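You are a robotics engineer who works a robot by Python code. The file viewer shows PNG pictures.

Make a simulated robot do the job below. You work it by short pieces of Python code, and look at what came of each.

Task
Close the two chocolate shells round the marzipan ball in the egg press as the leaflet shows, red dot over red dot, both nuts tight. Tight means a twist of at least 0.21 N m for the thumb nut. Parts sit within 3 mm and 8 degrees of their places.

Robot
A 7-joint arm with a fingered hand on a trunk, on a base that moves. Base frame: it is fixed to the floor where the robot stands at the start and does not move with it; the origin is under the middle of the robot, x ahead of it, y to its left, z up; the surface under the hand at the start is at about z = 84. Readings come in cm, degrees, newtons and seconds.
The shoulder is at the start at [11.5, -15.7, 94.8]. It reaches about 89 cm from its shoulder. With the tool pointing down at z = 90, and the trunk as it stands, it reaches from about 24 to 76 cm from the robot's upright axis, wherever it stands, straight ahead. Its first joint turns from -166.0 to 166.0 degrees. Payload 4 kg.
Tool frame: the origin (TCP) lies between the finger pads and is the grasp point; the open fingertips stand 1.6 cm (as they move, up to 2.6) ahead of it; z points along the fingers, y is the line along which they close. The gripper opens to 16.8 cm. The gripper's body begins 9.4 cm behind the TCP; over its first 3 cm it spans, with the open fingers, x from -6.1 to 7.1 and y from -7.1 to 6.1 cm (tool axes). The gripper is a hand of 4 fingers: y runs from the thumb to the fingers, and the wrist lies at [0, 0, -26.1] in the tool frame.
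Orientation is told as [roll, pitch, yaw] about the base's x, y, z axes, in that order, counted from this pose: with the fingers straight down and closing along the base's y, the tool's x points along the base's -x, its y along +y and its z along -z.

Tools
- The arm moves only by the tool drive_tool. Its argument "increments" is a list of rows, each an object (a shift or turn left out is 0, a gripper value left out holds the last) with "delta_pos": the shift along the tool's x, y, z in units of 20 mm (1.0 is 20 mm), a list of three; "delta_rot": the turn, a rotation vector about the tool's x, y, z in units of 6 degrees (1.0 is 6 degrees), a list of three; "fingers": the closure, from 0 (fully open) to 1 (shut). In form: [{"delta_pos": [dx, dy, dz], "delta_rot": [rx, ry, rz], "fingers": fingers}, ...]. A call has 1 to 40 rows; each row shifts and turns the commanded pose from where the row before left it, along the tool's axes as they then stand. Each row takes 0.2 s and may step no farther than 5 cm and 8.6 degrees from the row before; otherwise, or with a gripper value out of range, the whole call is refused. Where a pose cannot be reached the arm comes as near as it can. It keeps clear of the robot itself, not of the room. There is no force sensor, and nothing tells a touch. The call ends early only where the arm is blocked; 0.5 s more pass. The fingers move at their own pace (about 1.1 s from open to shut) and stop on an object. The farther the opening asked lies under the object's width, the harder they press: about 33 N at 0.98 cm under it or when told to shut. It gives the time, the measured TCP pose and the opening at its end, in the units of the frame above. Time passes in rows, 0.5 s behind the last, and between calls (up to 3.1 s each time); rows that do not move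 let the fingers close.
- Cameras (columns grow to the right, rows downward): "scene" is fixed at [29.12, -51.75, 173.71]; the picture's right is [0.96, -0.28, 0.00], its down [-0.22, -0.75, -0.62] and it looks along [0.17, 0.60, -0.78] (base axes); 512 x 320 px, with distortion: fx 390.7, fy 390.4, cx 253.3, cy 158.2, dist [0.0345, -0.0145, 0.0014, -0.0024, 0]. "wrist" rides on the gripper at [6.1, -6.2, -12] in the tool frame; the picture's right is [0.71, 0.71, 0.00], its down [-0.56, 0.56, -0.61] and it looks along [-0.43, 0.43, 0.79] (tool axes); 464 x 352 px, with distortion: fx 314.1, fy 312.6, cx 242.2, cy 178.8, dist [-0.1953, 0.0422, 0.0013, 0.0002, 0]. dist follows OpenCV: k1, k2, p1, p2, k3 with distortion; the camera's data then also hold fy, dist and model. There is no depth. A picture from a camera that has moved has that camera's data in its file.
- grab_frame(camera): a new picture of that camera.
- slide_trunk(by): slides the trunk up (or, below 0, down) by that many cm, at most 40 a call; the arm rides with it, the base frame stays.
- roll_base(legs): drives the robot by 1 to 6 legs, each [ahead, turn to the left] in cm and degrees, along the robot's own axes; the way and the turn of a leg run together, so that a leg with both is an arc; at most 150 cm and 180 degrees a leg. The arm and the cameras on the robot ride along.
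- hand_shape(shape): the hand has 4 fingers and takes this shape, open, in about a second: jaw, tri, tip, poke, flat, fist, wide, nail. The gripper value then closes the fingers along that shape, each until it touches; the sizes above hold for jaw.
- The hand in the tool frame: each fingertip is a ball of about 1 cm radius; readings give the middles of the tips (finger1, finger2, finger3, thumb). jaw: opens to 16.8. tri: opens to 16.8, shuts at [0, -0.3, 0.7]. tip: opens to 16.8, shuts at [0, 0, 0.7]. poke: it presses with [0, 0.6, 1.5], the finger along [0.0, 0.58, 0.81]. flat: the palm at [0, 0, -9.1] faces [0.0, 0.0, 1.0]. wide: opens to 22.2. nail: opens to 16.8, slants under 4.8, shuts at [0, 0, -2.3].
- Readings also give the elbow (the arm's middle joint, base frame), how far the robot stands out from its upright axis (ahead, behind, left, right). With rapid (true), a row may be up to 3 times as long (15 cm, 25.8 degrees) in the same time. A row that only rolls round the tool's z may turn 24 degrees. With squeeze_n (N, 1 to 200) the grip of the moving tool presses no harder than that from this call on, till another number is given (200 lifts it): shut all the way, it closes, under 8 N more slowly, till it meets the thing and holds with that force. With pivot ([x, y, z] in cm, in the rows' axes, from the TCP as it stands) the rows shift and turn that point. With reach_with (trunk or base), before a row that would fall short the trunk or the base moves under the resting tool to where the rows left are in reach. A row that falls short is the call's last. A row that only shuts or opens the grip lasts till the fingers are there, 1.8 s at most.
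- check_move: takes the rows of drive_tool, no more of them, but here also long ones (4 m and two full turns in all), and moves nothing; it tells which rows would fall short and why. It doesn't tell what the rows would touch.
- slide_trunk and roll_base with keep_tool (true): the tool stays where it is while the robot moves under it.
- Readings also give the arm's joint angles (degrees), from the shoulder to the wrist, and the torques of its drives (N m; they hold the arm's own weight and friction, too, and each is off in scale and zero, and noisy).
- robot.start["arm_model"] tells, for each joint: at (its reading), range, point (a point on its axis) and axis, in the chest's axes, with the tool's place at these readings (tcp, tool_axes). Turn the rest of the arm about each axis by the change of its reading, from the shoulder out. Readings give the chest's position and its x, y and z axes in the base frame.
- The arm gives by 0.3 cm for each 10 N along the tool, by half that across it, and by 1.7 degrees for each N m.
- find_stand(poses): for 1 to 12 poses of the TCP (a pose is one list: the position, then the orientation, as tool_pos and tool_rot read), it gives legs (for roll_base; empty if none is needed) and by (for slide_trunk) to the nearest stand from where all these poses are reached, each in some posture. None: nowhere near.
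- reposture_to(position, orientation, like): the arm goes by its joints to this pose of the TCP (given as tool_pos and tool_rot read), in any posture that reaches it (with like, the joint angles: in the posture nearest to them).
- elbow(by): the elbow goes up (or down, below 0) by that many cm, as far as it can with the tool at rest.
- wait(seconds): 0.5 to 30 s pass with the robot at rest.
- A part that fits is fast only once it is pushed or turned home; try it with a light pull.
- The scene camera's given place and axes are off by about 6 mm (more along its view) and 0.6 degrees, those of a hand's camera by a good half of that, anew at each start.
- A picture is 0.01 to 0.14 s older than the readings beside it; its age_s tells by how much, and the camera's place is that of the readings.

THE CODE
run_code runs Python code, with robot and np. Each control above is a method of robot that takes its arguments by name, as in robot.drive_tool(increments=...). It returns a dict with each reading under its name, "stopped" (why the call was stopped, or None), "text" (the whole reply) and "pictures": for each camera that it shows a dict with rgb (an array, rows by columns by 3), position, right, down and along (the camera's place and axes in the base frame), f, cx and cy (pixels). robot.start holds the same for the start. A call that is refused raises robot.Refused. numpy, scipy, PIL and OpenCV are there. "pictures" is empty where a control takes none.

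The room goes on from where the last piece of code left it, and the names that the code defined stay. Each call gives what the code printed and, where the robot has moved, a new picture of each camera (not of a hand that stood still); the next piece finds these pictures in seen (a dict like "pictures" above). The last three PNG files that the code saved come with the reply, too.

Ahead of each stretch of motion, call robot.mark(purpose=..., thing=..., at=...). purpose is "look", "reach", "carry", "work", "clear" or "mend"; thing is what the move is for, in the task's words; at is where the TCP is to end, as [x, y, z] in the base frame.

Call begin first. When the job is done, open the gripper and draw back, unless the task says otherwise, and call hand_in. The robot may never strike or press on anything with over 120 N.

Request:
begin()

```text
The code runs in /workdir/runs/start0.
time: 0.0
tool_pos: [38.25, -31.97, 106.63]
tool_rot: [-0.1, 0.0, 0.0]
finger_gap: 16.78
shape: jaw
fingertips: [[9.34, -0.01, 0.77], [0.02, 9.33, 0.73], [-9.27, -0.02, 0.67], [0.01, -9.2, 0.74]]
joint angles: [70.7, -34.3, -1.0, 91.0, -21.3, 90.0, -105.1]
joint torques: [-0.06, 0.54, -7.72, -6.4, -0.06, -0.03, -0.03]
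elbow: [14.24, -17.31, 129.05]
trunk travel left (down, up): [-51.2, 7.8]
robot x, y, heading: [-0.13, 0.09, 0.0]
stands out: [48.8, 25.5, 26.7, 42.6]
chest position: [0.03, -0.1, 102.81]
chest axes: [[1.0, 0.0, 0.0], [0.0, 1.0, 0.0001], [0.0, -0.0001, 1.0]]
at 0 s; pictures: scene, wrist
```

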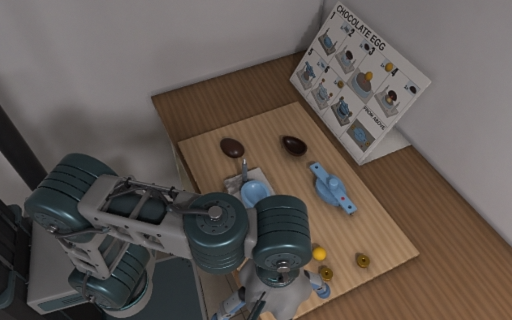

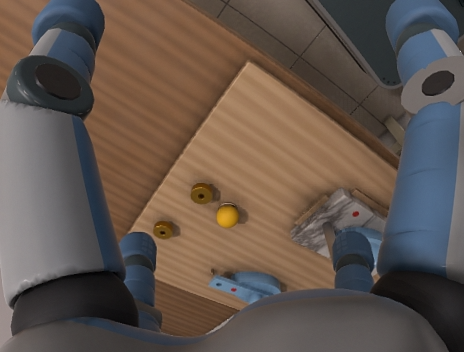

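```python
import cv2, json
from PIL import Image
s=robot.start
print(s.keys())
print(s['arm_model'])
for k,v in s['pictures'].items():
    print(k,{a:b for a,b in v.items() if a!='rgb'})
def crop(img,x0,y0,x1,y1,sc,name):
    im=Image.fromarray(np.asarray(img).astype(np.uint8)[y0:y1,x0:x1]).resize(((x1-x0)*sc,(y1-y0)*sc),Image.BICUBIC)
    im.save(name)
sc=s['pictures']['scene']['rgb']
crop(sc,280,0,440,170,7,'a.png')
crop(sc,190,110,400,320,5,'b.png')
crop(s['pictures']['wrist']['rgb'],130,150,400,330,4,'c.png')
```

```text
dict_keys(['stopped', 'text', 'time', 'tool_pos', 'tool_rot', 'finger_gap', 'shape', 'fingertips', 'joint angles', 'joint torques', 'elbow', 'trunk travel left (down, up)', 'robot x, y, heading', 'stands out', 'chest position', 'chest axes', 'pictures', 'arm_model'])
{'at': [70.73, -34.34, -0.97, 90.97, -21.26, 90.0, -105.14], 'range': [[-164.0, 164.0], [-135.0, 135.0], [-84.0, 118.0], [2.0, 147.0], [-84.0, 84.0], [-115.0, 115.0], [-172.0, 172.0]], 'point': [[6.0, 0.01, -15.97], [11.48, -15.66, -7.97], [11.48, -15.66, 0.01], [14.02, -17.53, 26.29], [31.04, -30.08, 29.89], [38.27, -32.04, 29.88], [38.27, -32.04, 22.88]], 'axis': [[0.0, -0.0001, -1.0], [0.0, -0.0001, -1.0], [0.5933, 0.805, -0.0001], [0.5933, 0.805, -0.0001], [-0.0001, 0.0, -1.0], [0.2611, 0.9653, 0.0], [0.0, 0.0, -1.0]], 'slides': [False, False, False, False, False, False, False], 'tcp': [38.27, -32.04, 3.81], 'tool_axes': [[-1.0, 0.0, 0.0], [0.0, 1.0, 0.0], [0.0, 0.0, -1.0]]}
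scene {'position': array([ 29.12, -51.75, 173.71]), 'right': array([ 0.9607, -0.2775,  0.    ]), 'down': array([-0.2169, -0.7509, -0.6238]), 'along': array([ 0.1731,  0.5993, -0.7816]), 'f': 390.7, 'cx': 253.3, 'cy': 158.2, 'fy': 390.4, 'dist': array([ 0.0345, -0.0145,  0.0014, -0.0024,  0.    ]), 'model': 'radial', 'age_s': 0.084}
wrist {'position': array([ 32.09, -38.25, 118.48]), 'right': array([-0.7062,  0.708 ,  0.0008]), 'down': array([0.5587, 0.5567, 0.6148]), 'along': array([ 0.4349,  0.4346, -0.7887]), 'f': 314.1, 'cx': 242.2, 'cy': 178.8, 'fy': 312.6, 'dist': array([-0.1953,  0.0422,  0.0013,  0.0002,  0.    ]), 'model': 'radial', 'age_s': 0.11}
at 0 s; pictures: a.png, b.png, c.png
```

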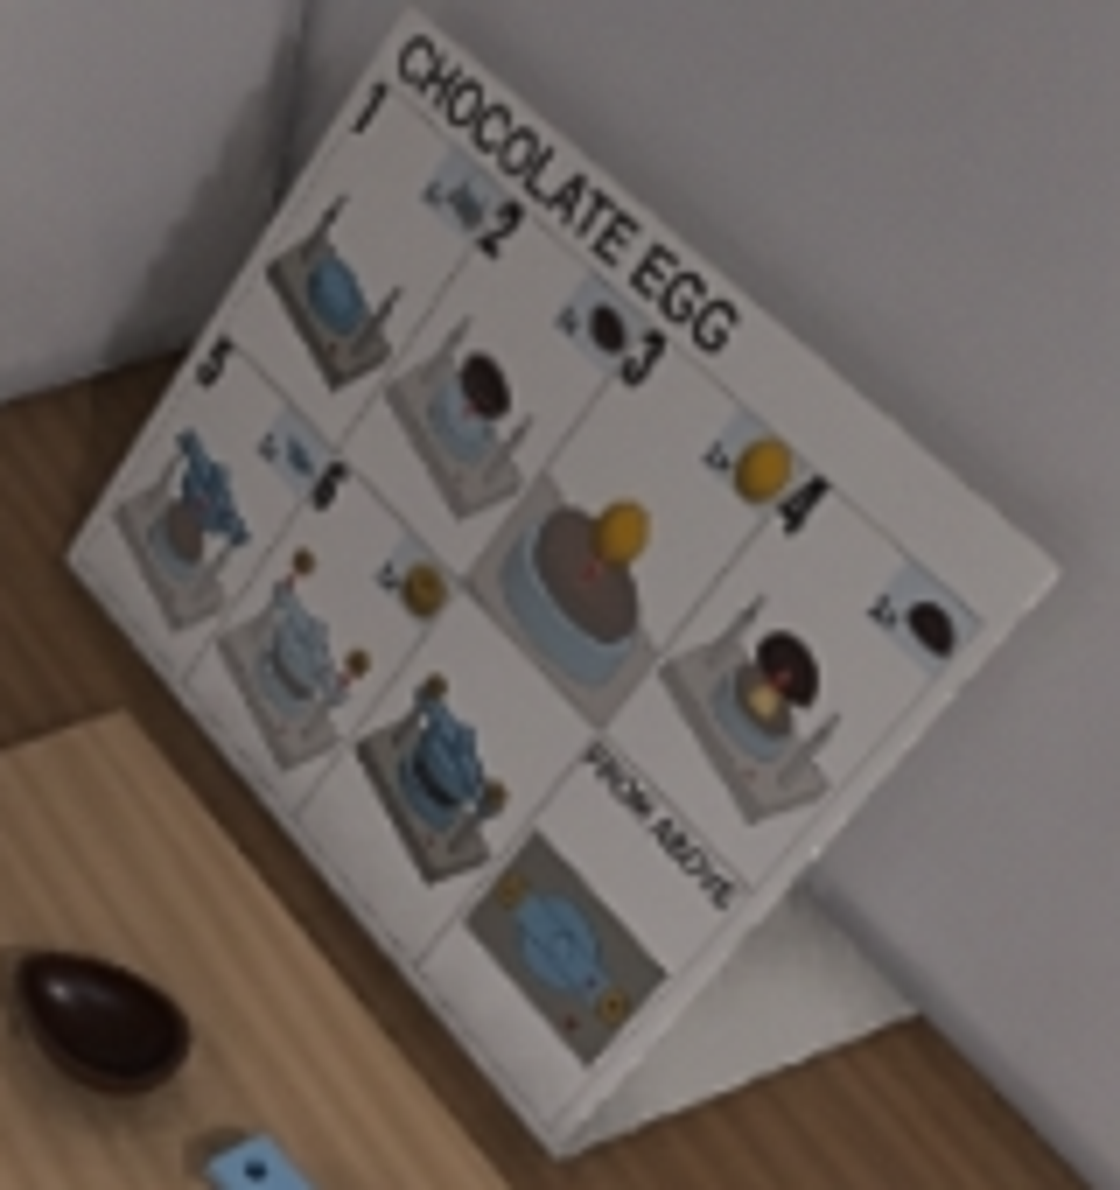

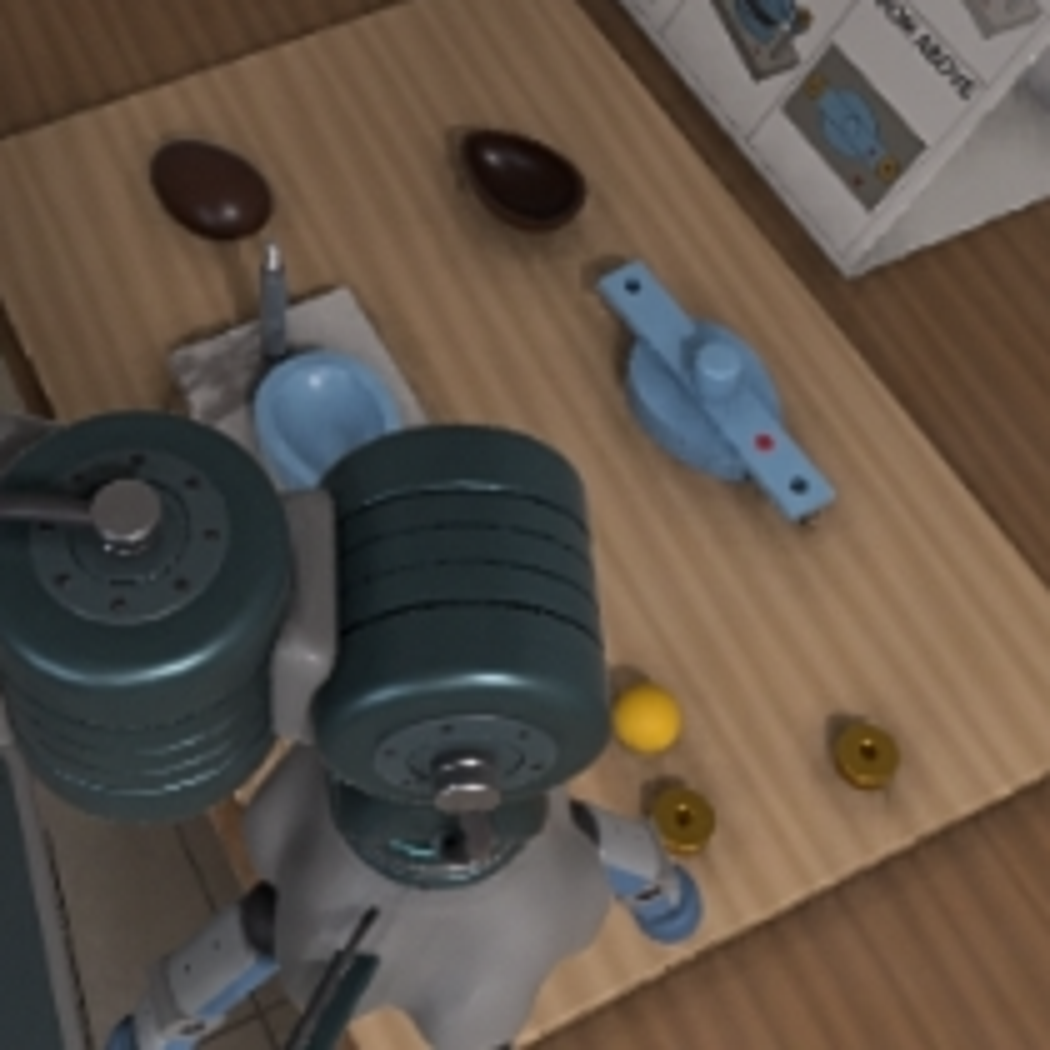

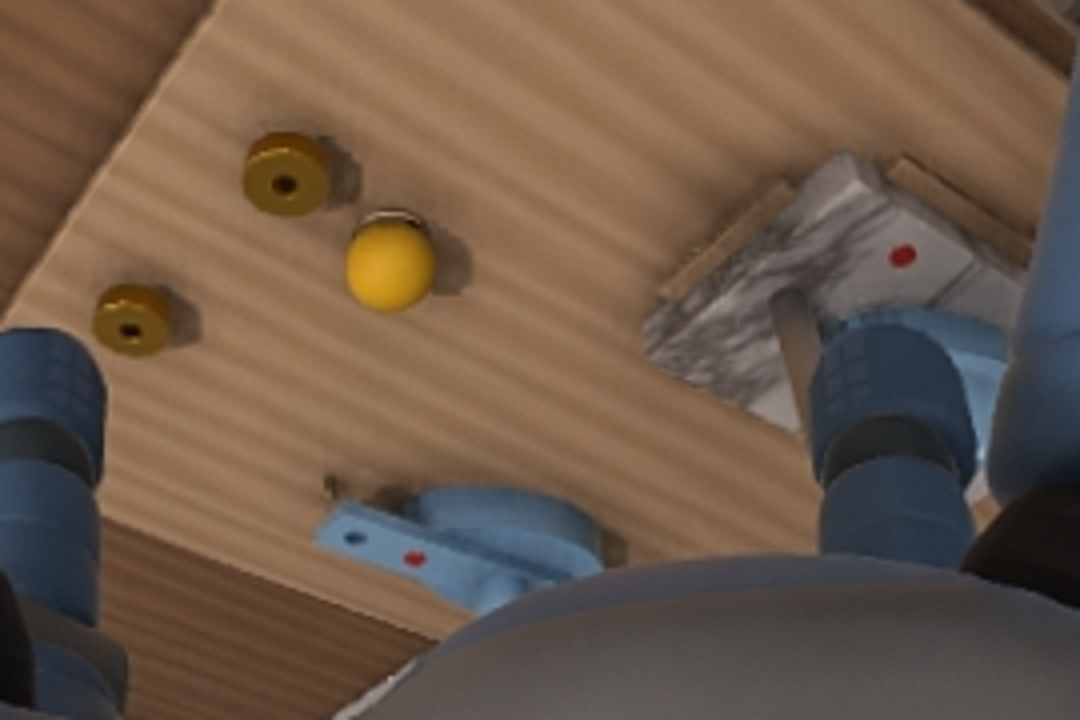

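```python
from scipy.spatial.transform import Rotation as Rot
from scipy.optimize import least_squares
def Kmat(c): return np.array([[c['f'],0,c['cx']],[0,c['fy'],c['cy']],[0,0,1.]])
def camR(c):
    R=np.array([c['right'],c['down'],c['along']],float)
    U,S,V=np.linalg.svd(R); return U@V
def ray(c,u,v):
    p=cv2.undistortPointsIter(np.array([[[u,v]]],float),Kmat(c),np.array(c['dist'],float),None,None,(3,100,1e-9))[0,0]
    d=camR(c).T@np.array([p[0],p[1],1.]); return d/np.linalg.norm(d)
def onz(c,u,v,z):
    d=ray(c,u,v); o=np.array(c['position'],float); return o+d*(z-o[2])/d[2]
def proj(c,P):
    P=np.atleast_2d(np.array(P,float))
    Q=(P-np.array(c['position']))@camR(c).T
    x=Q[:,0]/Q[:,2]; y=Q[:,1]/Q[:,2]; k1,k2,p1,p2,k3=c['dist']
    r2=x*x+y*y; f=1+k1*r2+k2*r2**2+k3*r2**3
    xd=x*f+2*p1*x*y+p2*(r2+2*x*x); yd=y*f+p1*(r2+2*y*y)+2*p2*x*y
    return np.stack([c['f']*xd+c['cx'],c['fy']*yd+c['cy']],1)
def tri(obs):
    A=np.zeros((3,3));b=np.zeros(3)
    for c,u,v in obs:
        d=ray(c,u,v);M=np.eye(3)-np.outer(d,d);A+=M;b+=M@np.array(c['position'])
    P=np.linalg.solve(A,b)
    return P,[np.round(proj(c,P)[0]-[u,v],1) for c,u,v in obs]
def ortho(c,x0,x1,y0,y1,z,ppc=30,name=None,grid=True):
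    # picture right = +x, up = +y
    xs=np.arange(x0,x1,1/ppc); ys=np.arange(y1,y0,-1/ppc)
    X,Y=np.meshgrid(xs,ys); P=np.stack([X.ravel(),Y.ravel(),np.full(X.size,z)],1)
    uv=proj(c,P).reshape(X.shape+(2,)).astype(np.float32)
    im=cv2.remap(np.asarray(c['rgb']).astype(np.uint8),uv[...,0],uv[...,1],cv2.INTER_CUBIC)
    if grid:
        st=5 if (x1-x0)>20 else 1
        for x in range(int(np.ceil(x0/st)*st),int(x1)+1,st):
            px=int(round((x-x0)*ppc)); cv2.putText(im,str(x),(px+2,12),0,0.4,(255,255,0),1)
            for y in range(int(np.ceil(y0/st)*st),int(y1)+1,st):
                cv2.circle(im,(px,int(round((y1-y)*ppc))),1,(0,255,0),-1)
        for y in range(int(np.ceil(y0/st)*st),int(y1)+1,st):
            cv2.putText(im,str(y),(2,int(round((y1-y)*ppc))),0,0.4,(255,255,0),1)
    if name: Image.fromarray(im).save(name)
    return im
S0=s['pictures']['scene'];W0=s['pictures']['wrist']
def cp(x0,y0,sc,u,v): return (x0+(u+.5)/sc-.5,y0+(v+.5)/sc-.5)
for n,a,b in [('ball',(647,718),(391,265)),('nutA',(683,817),(284,185)),('nutB',(868,751),(130,331)),('dot',(765,442),(415,559)),('hole',(799,485),(354,538))]:
    print(n,tri([(S0,*cp(190,110,5,*a)),(W0,*cp(130,150,4,*b))]))
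print('base dot',onz(W0,*cp(130,150,4,903,256),86))
src=np.float32([cp(280,0,7,*p) for p in [(412,8),(1060,570),(553,1158),(66,560)]])
H=cv2.getPerspectiveTransform(src,np.float32([(0,0),(1400,0),(1400,1000),(0,1000)]))
Image.fromarray(cv2.warpPerspective(np.asarray(sc).astype(np.uint8),H,(1400,1000),flags=cv2.INTER_LANCZOS4)).save('a.png')
ortho(S0,25,80,-25,35,85,16,'b.png')
ortho(W0,25,80,-35,15,85,16,'c.png');
```

```text
ball (array([ 55.33803165, -17.62958555,  87.25783836]), [array([0.8, 0.7]), array([1.6, 0.5])])
nutA (array([ 54.97629494, -22.73902696,  87.52330329]), [array([0.8, 1.1]), array([2., 1.])])
nutB (array([ 64.3958791 , -22.23716745,  87.71435275]), [array([0.8, 1.1]), array([1.7, 1. ])])
dot (array([66.43842593, -5.79250391, 88.84542795]), [array([0.7, 0.5]), array([1.2, 0.3])])
hole (array([66.9964675 , -8.72411502, 88.91909796]), [array([0.9, 0.7]), array([1.5, 0.4])])
base dot [42.81080581 -3.84098189 86.        ]
at 0 s; pictures: a.png, b.png, c.png
```

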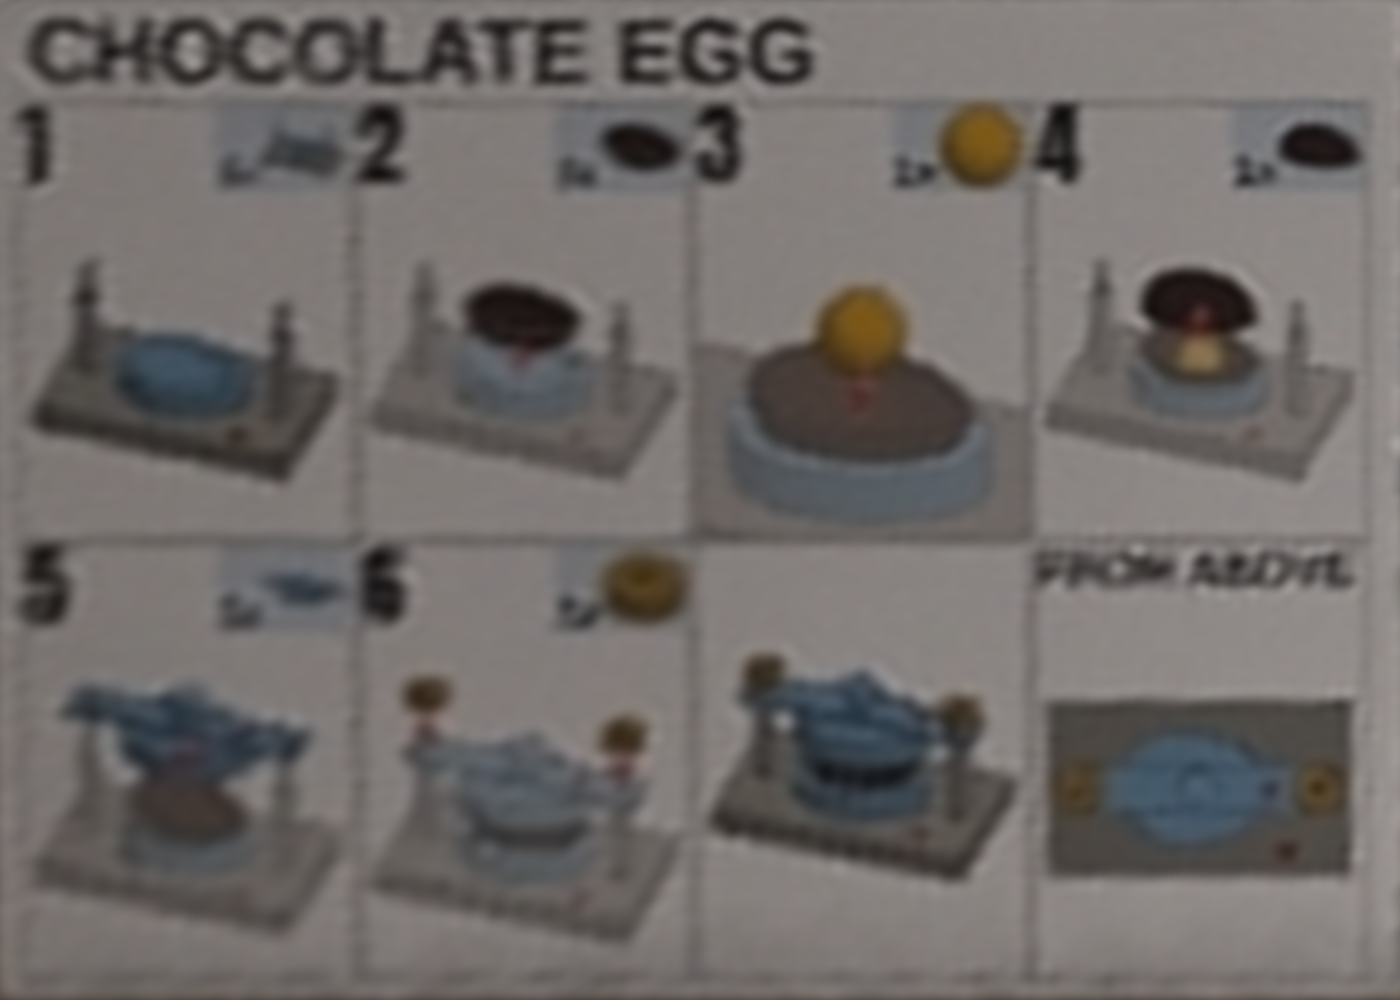

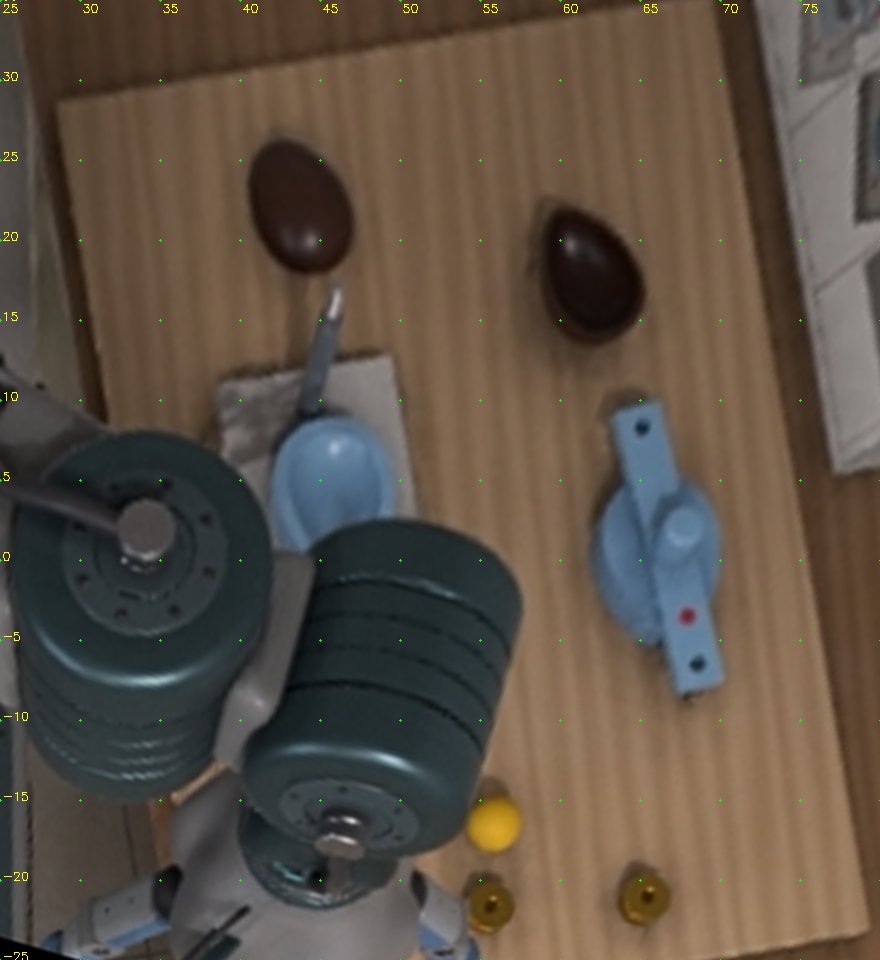

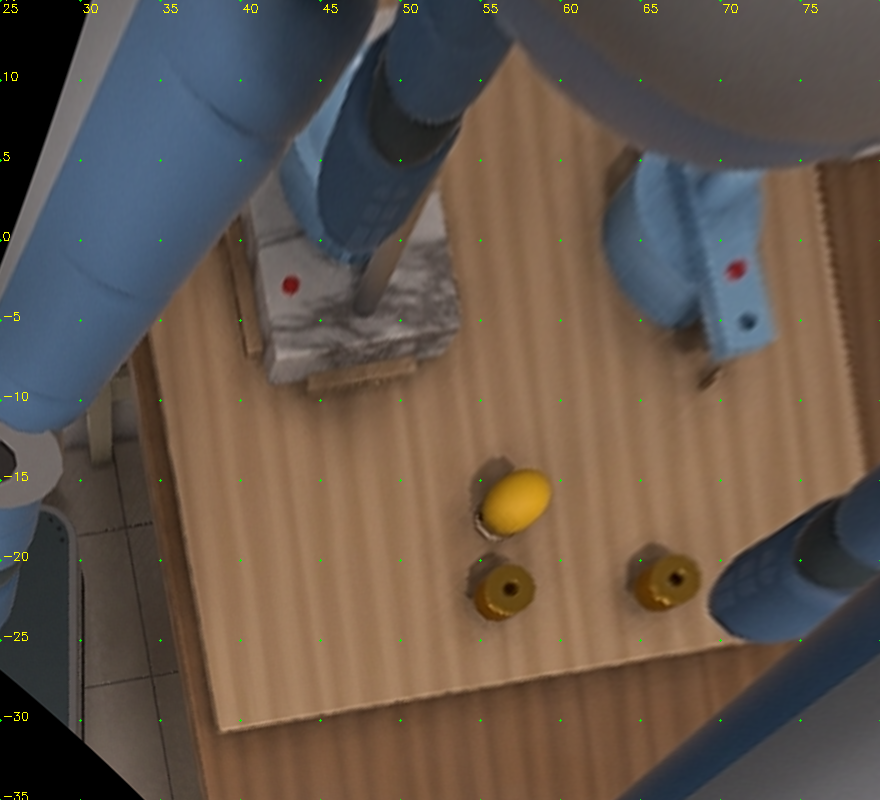

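```python
R0=np.diag([-1.,1,-1])
def Rof(rpy): return Rot.from_euler('xyz',rpy,degrees=True).as_matrix()@R0
def rpyof(R): return Rot.from_matrix(R@R0.T).as_euler('xyz',degrees=True)
ST={'p':np.array([38.27,-32.02,106.62]),'yaw':0.0,'tilt':np.zeros(2),'f':0.0,'last':s}
PICS={'S0':S0,'W0':W0}; READ={'0':s}
def poseR(yaw,tilt): # tilt: small rotation vector about base x,y (deg), applied after yaw
    return Rot.from_rotvec(np.radians([tilt[0],tilt[1],0])).as_matrix()@Rof([0,0,yaw])
def show(r):
    print('stopped:',r.get('stopped'),'| t',r.get('time'),'pos',r['tool_pos'],'rot',r['tool_rot'],'gap',r['finger_gap'])
    print(' tips',r['fingertips']); print(' q',r['joint angles'],'\n tq',r['joint torques'],'elbow',r['elbow'],'trunk',r['trunk travel left (down, up)'])
def plan(wps,vmax=3.0,wmax=8.0,blend=3,ease=True):
    """wps: list of dicts(p,yaw,f,tilt,v). piecewise-linear path, corners blended, eased ends"""
    cur=np.r_[ST['p'],ST['yaw'],ST['tilt'],ST['f']]; pts=[cur]; T=[0.]
    for w in wps:
        n=pts[-1].copy()
        if 'p' in w: n[:3]=w['p']
        if 'yaw' in w: n[3]=w['yaw']
        if 'tilt' in w: n[4:6]=w['tilt']
        if 'f' in w: n[6]=w['f']
        d=n-pts[-1]
        t=max(np.linalg.norm(d[:3])/w.get('v',vmax),np.linalg.norm(d[3:6])/w.get('w',wmax),w.get('n',1))
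        pts.append(n);T.append(T[-1]+t)
    pts=np.array(pts);T=np.array(T);N=int(np.ceil(T[-1]-1e-9))
    tt=np.linspace(0,T[-1],N+1)
    X=np.stack([np.interp(tt,T,pts[:,i]) for i in range(7)],1)
    if blend>1:
        Xp=np.vstack([np.repeat(X[:1],blend-1,0),X,np.repeat(X[-1:],blend-1,0)])
        X=np.stack([np.convolve(Xp[:,i],np.ones(blend)/blend,'valid') for i in range(7)],1)
    rows=[]
    for a,b in zip(X[:-1],X[1:]):
        Ra=poseR(a[3],a[4:6]);Rb=poseR(b[3],b[4:6])
        rows.append({'delta_pos':[float(x) for x in Ra.T@(b[:3]-a[:3])/2],'delta_rot':[float(x) for x in np.degrees(Rot.from_matrix(Ra.T@Rb).as_rotvec())/6],'fingers':float(np.clip(b[6],0,1))})
    return rows,X
def go(wps,tag=None,kw={},**k):
    rows,X=plan(wps,**k)
    assert len(rows)<=40,len(rows)
    r=robot.drive_tool(increments=rows,**kw)
    e=X[-1]; ST.update(p=e[:3].copy(),yaw=e[3],tilt=e[4:6].copy(),f=e[6],last=r)
    print('rows',len(rows),'aim',np.round(e,2)); show(r)
    if tag: snap(tag)
    return r
def snap(tag):
    READ[tag]=ST['last']
    for cam,l in (('scene','S'),('wrist','W')):
        g=robot.grab_frame(camera=cam); PICS[l+tag]=g['pictures'][cam]
def big(tag,name,sc=3,box=None,gain=1.0):
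    im=np.clip(np.asarray(PICS[tag]['rgb']).astype(float)*gain,0,255); h,w=im.shape[:2]
    x0,y0,x1,y1=box or (0,0,w,h); crop(im,x0,y0,x1,y1,sc,name)
rows,X=plan([dict(p=[50,-6,105],yaw=-33)])
print(robot.check_move(increments=rows)['text'])
robot.mark(purpose='reach',thing='lower chocolate shell',at=[61.5,16.5,87.5])
r=robot.hand_shape(shape='tip'); show(r)
r=go([dict(p=[50,-6,105],yaw=-33)],tag='1')
print(r['pictures'].keys())
big('W1','a.png'); big('S1','b.png',5,(190,110,400,320))
```

```text
every row is in reach
fingertips at the last pose, as now bent (base frame): [[42.2, -1.0, 104.3], [55.1, 1.8, 104.3], [57.8, -11.1, 104.3], [44.9, -13.8, 104.3]]
stopped: None | t 0.9 pos [38.25, -31.98, 106.63] rot [-0.1, 0.0, 0.0] gap 16.78
 tips [[11.99, -0.02, -0.86], [0.02, 9.33, 0.73], [-12.07, -0.01, -0.91], [0.01, -9.2, 0.74]]
 q [70.7, -34.3, -1.0, 91.0, -21.3, 90.0, -105.1] 
 tq [-0.19, 0.59, -7.68, -6.36, -0.03, -0.05, -0.03] elbow [14.24, -17.31, 129.05] trunk [-51.2, 7.8]
rows 12 aim [ 50.  -6. 105. -33.   0.   0.   0.]
stopped: None | t 3.8 pos [50.03, -6.09, 105.05] rot [-0.2, 0.2, -32.8] gap 16.78
 tips [[12.42, -0.05, -1.18], [0.02, 9.33, 0.73], [-12.39, 0.08, -1.23], [0.01, -9.2, 0.74]]
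 q [38.6, -46.6, -1.9, 95.0, 0.0, 87.1, -49.3] 
 tq [0.36, 0.63, -7.76, -6.06, -0.08, -0.05, 0.02] elbow [21.89, -9.99, 128.88] trunk [-51.2, 7.8]
dict_keys([])
at 4 s; pictures: scene, wrist, a.png, b.png
```

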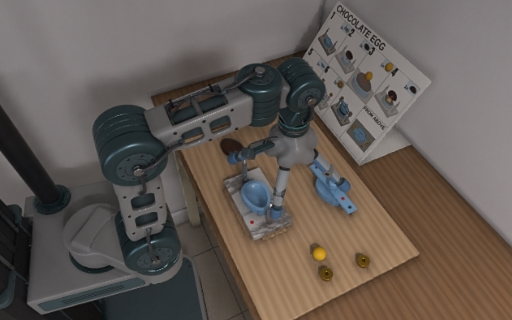

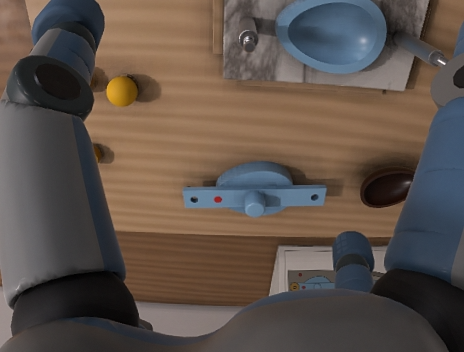

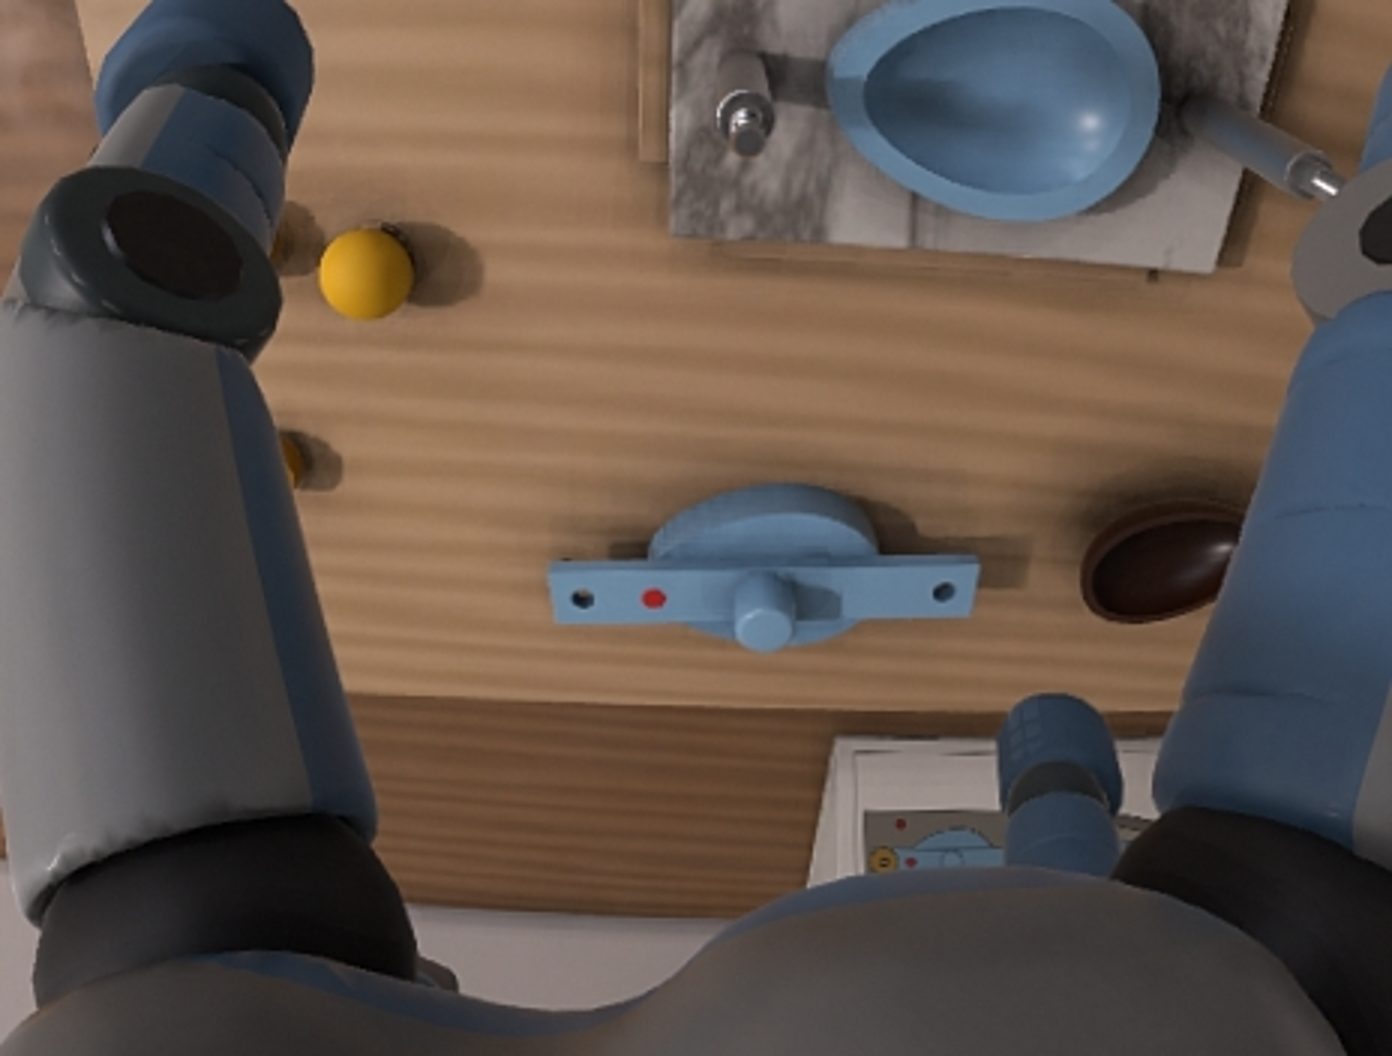

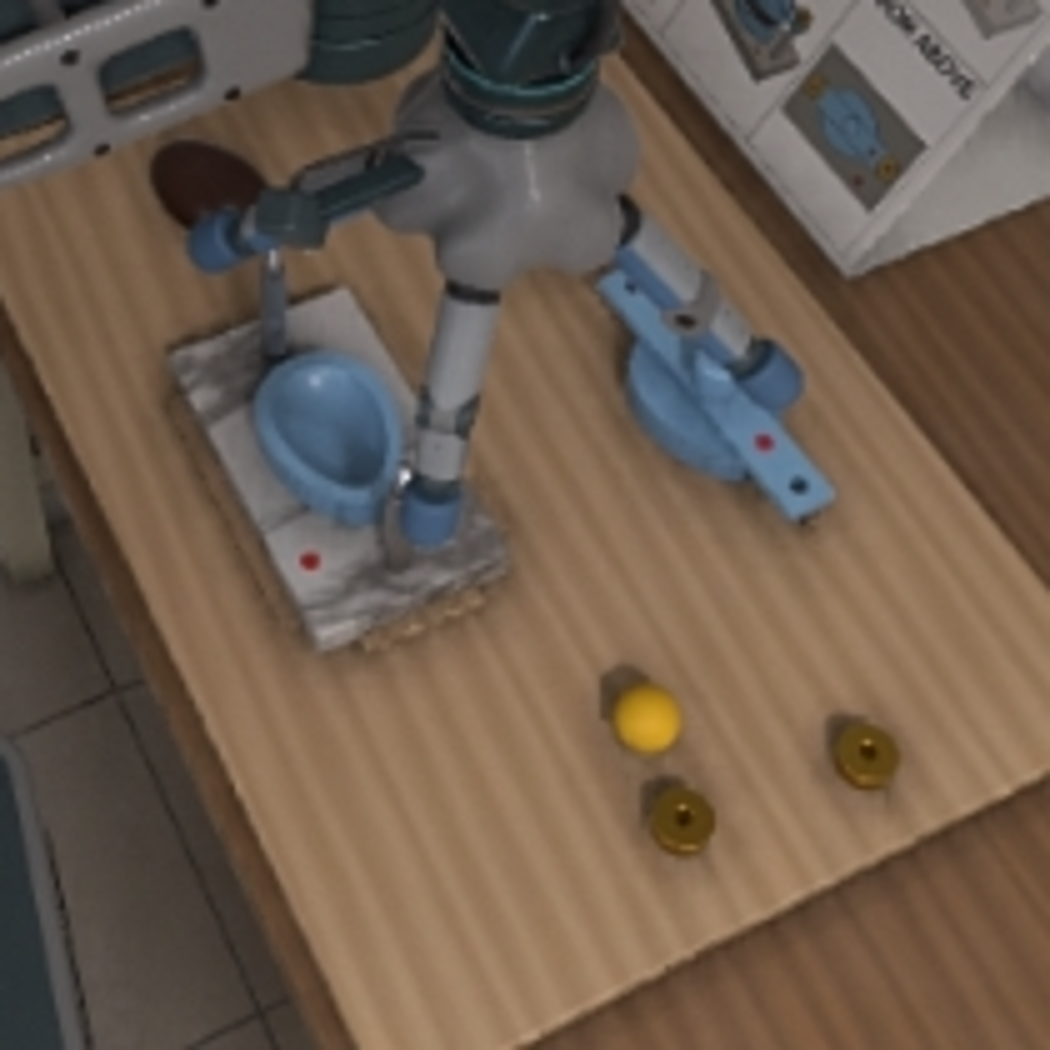

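```python
S1=PICS['S1'];W1=PICS['W1']
c3=lambda u,v:cp(0,0,3,u,v); cs=lambda u,v:cp(190,110,5,u,v); c0=lambda u,v:cp(130,150,4,u,v)
print('dot',tri([(W0,*c0(415,559)),(W1,*c3(654,599))]))
print('hole',tri([(W0,*c0(354,538)),(W1,*c3(582,599))]))
print('ball',tri([(W0,*c0(391,265)),(W1,*c3(366,273))]))
print('basecorner',tri([(W0,*c0(643,327)),(W1,*c3(671,234))]))
print('studtip',tri([(S1,*cs(407,475)),(W1,*c3(746,140))]))
print('shell blunt',onz(W1,*c3(1085,590),87.5),onz(S0,*cs(575,205),87.5),onz(S0,*cs(470,140),87.5))
r=go([dict(p=[60.3,13.5,98],yaw=-66,f=0.35)],tag='2')
big('W2','a.png',gain=1.3); big('S2','b.png',5,(190,110,400,320))
```

```text
dot (array([67.05428629, -5.47020434, 88.33860681]), [array([ 0.2, -0.2]), array([-0.1,  0.3])])
hole (array([67.79491568, -8.35512335, 88.24899629]), [array([ 0.2, -0.2]), array([-0.2,  0.4])])
ball (array([ 55.65752236, -17.6523008 ,  86.93619517]), [array([ 0., -0.]), array([-0.,  0.])])
basecorner (array([52.60974594, -7.43969261, 85.4879968 ]), [array([-1.2,  0.8]), array([ 1., -2.])])
studtip (array([46.56705388, -6.44256982, 95.81138664]), [array([ 0.3, -0.1]), array([ 0.2, -1. ])])
shell blunt [63.40729068 12.4405602  87.5       ] [63.12834837 12.95290964 87.5       ] [58.95551972 19.34512443 87.5       ]
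rows 10 aim [ 60.3   13.5   98.   -66.     0.     0.     0.35]
stopped: None | t 6.5 pos [60.18, 13.33, 97.92] rot [0.0, 0.1, -65.9] gap 10.89
 tips [[12.41, -0.01, -1.31], [-0.02, 6.28, 0.7], [-12.43, 0.12, -1.32], [-0.05, -6.37, 0.71]]
 q [12.9, -36.8, 21.3, 79.7, -0.7, 79.0, 0.7] 
 tq [0.25, 0.19, -12.36, -6.22, -0.12, -0.06, -0.04] elbow [33.88, 1.53, 125.89] trunk [-51.2, 7.8]
at 6 s; pictures: scene, wrist, a.png, b.png
```

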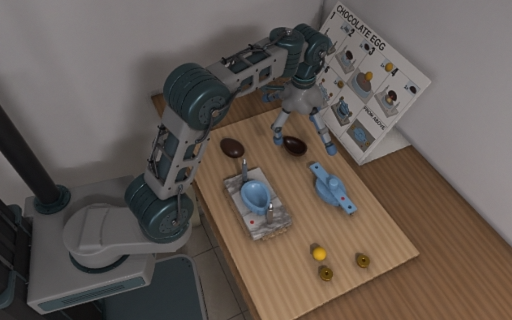

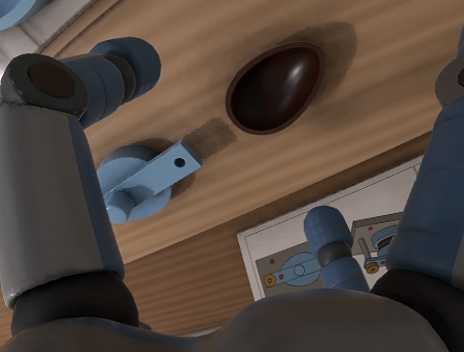

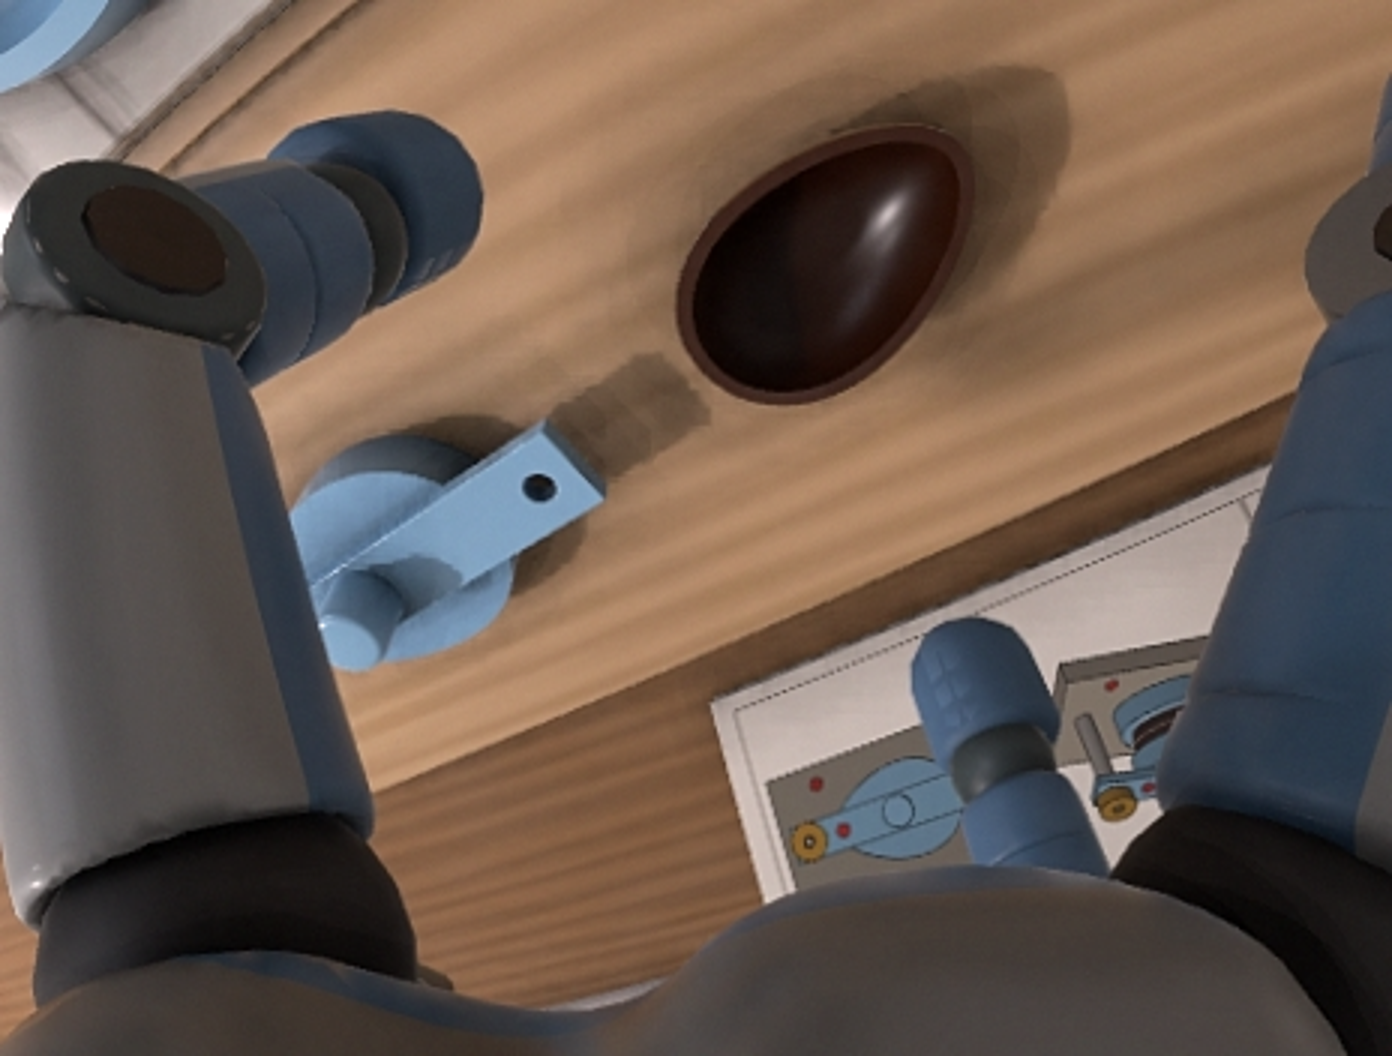

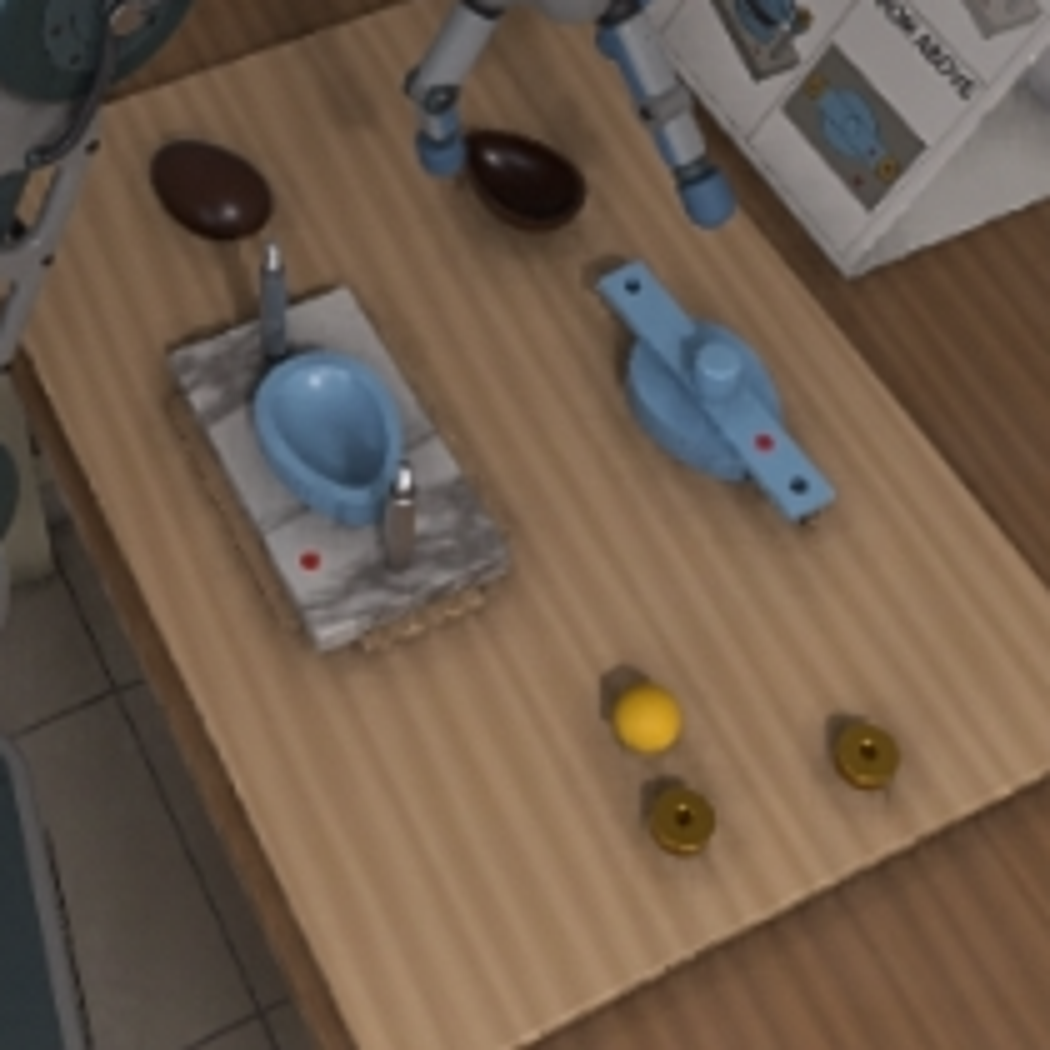

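```python
S2=PICS['S2'];W2=PICS['W2']
def tiles(items,name,half=14,sc=10,cols=5,gain=1.3):
    T=[]
    for it in items:
        tag,lab,u,v=it[:4]
        im=np.clip(np.asarray(PICS[tag]['rgb']).astype(np.float32)*gain,0,255)
        n=2*half*sc; xs=(np.arange(n)-n/2+.5)/sc
        X,Y=np.meshgrid(xs+u,xs+v)
        t=np.clip(cv2.remap(im,X.astype(np.float32),Y.astype(np.float32),cv2.INTER_CUBIC),0,255).astype(np.uint8)
        c=n//2
        for k in range(-half,half+1,2):
            L=5 if k%10==0 else 2
            if k: cv2.line(t,(c+k*sc,c-L),(c+k*sc,c+L),(0,255,0),1); cv2.line(t,(c-L,c+k*sc),(c+L,c+k*sc),(0,255,0),1)
        cv2.circle(t,(c,c),2,(255,0,255),-1)
        cv2.putText(t,f'{tag} {lab} {u:.1f},{v:.1f}',(3,14),0,0.45,(255,255,0),1)
        cv2.rectangle(t,(0,0),(n-1,n-1),(0,0,0),1);T.append(t)
    while len(T)%cols: T.append(np.zeros_like(T[0]))
    Image.fromarray(np.vstack([np.hstack(T[i:i+cols]) for i in range(0,len(T),cols)])).save(name)
OBS={}
def add(tag,d,f=lambda u,v:(u,v)):
    for k,p in d.items(): OBS[(tag,k)]=tuple(f(*p))
add('S2',dict(ball=(647,718),nutA=(683,817),nutB=(868,751),ldot=(765,442),lholeR=(799,485),lholeL=(632,286),bdot=(310,561),lc1=(639,260),lc2=(598,281),lc3=(795,515),lc4=(835,495),knob=(716,362),bc1=(168,355),bc2=(346,287),bc3=(509,551),bc4=(321,641),leafc=(849,274)),cs)
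add('W0',dict(ball=(391,265),nutA=(284,185),nutB=(130,331),ldot=(415,559),lholeR=(354,538),bdot=(903,256),bc3=(643,331),bc4=(857,176),lc3=(345,503),lc4=(316,541)),c0)
add('W1',dict(ball=(366,273),ldot=(654,599),lholeR=(582,599),lholeL=(944,592),lc1=(971,616),lc2=(979,563),lc3=(549,570),lc4=(555,624),knob=(764,629),bc3=(671,235),bc2=(1214,271),leafc=(834,739),leafdot1=(901,824),leafdot2=(911,862)),c3)
add('W2',dict(lholeL=(539,487),lc1=(605,494),lc2=(545,429),knob=(351,641),leafc=(711,703),leafdot1=(816,785),leafdot2=(843,830)),c3)
it=[(t,k,*OBS[(t,k)]) for (t,k) in OBS]
tiles([i for i in it if i[0]=='S2'],'a.png',half=10,sc=12)
tiles([i for i in it if i[0] in('W0','W2')],'b.png',half=12,sc=10)
tiles([i for i in it if i[0] in('W1',)],'c.png',half=12,sc=10)
```

```text
at 6 s; pictures: a.png, b.png, c.png
```

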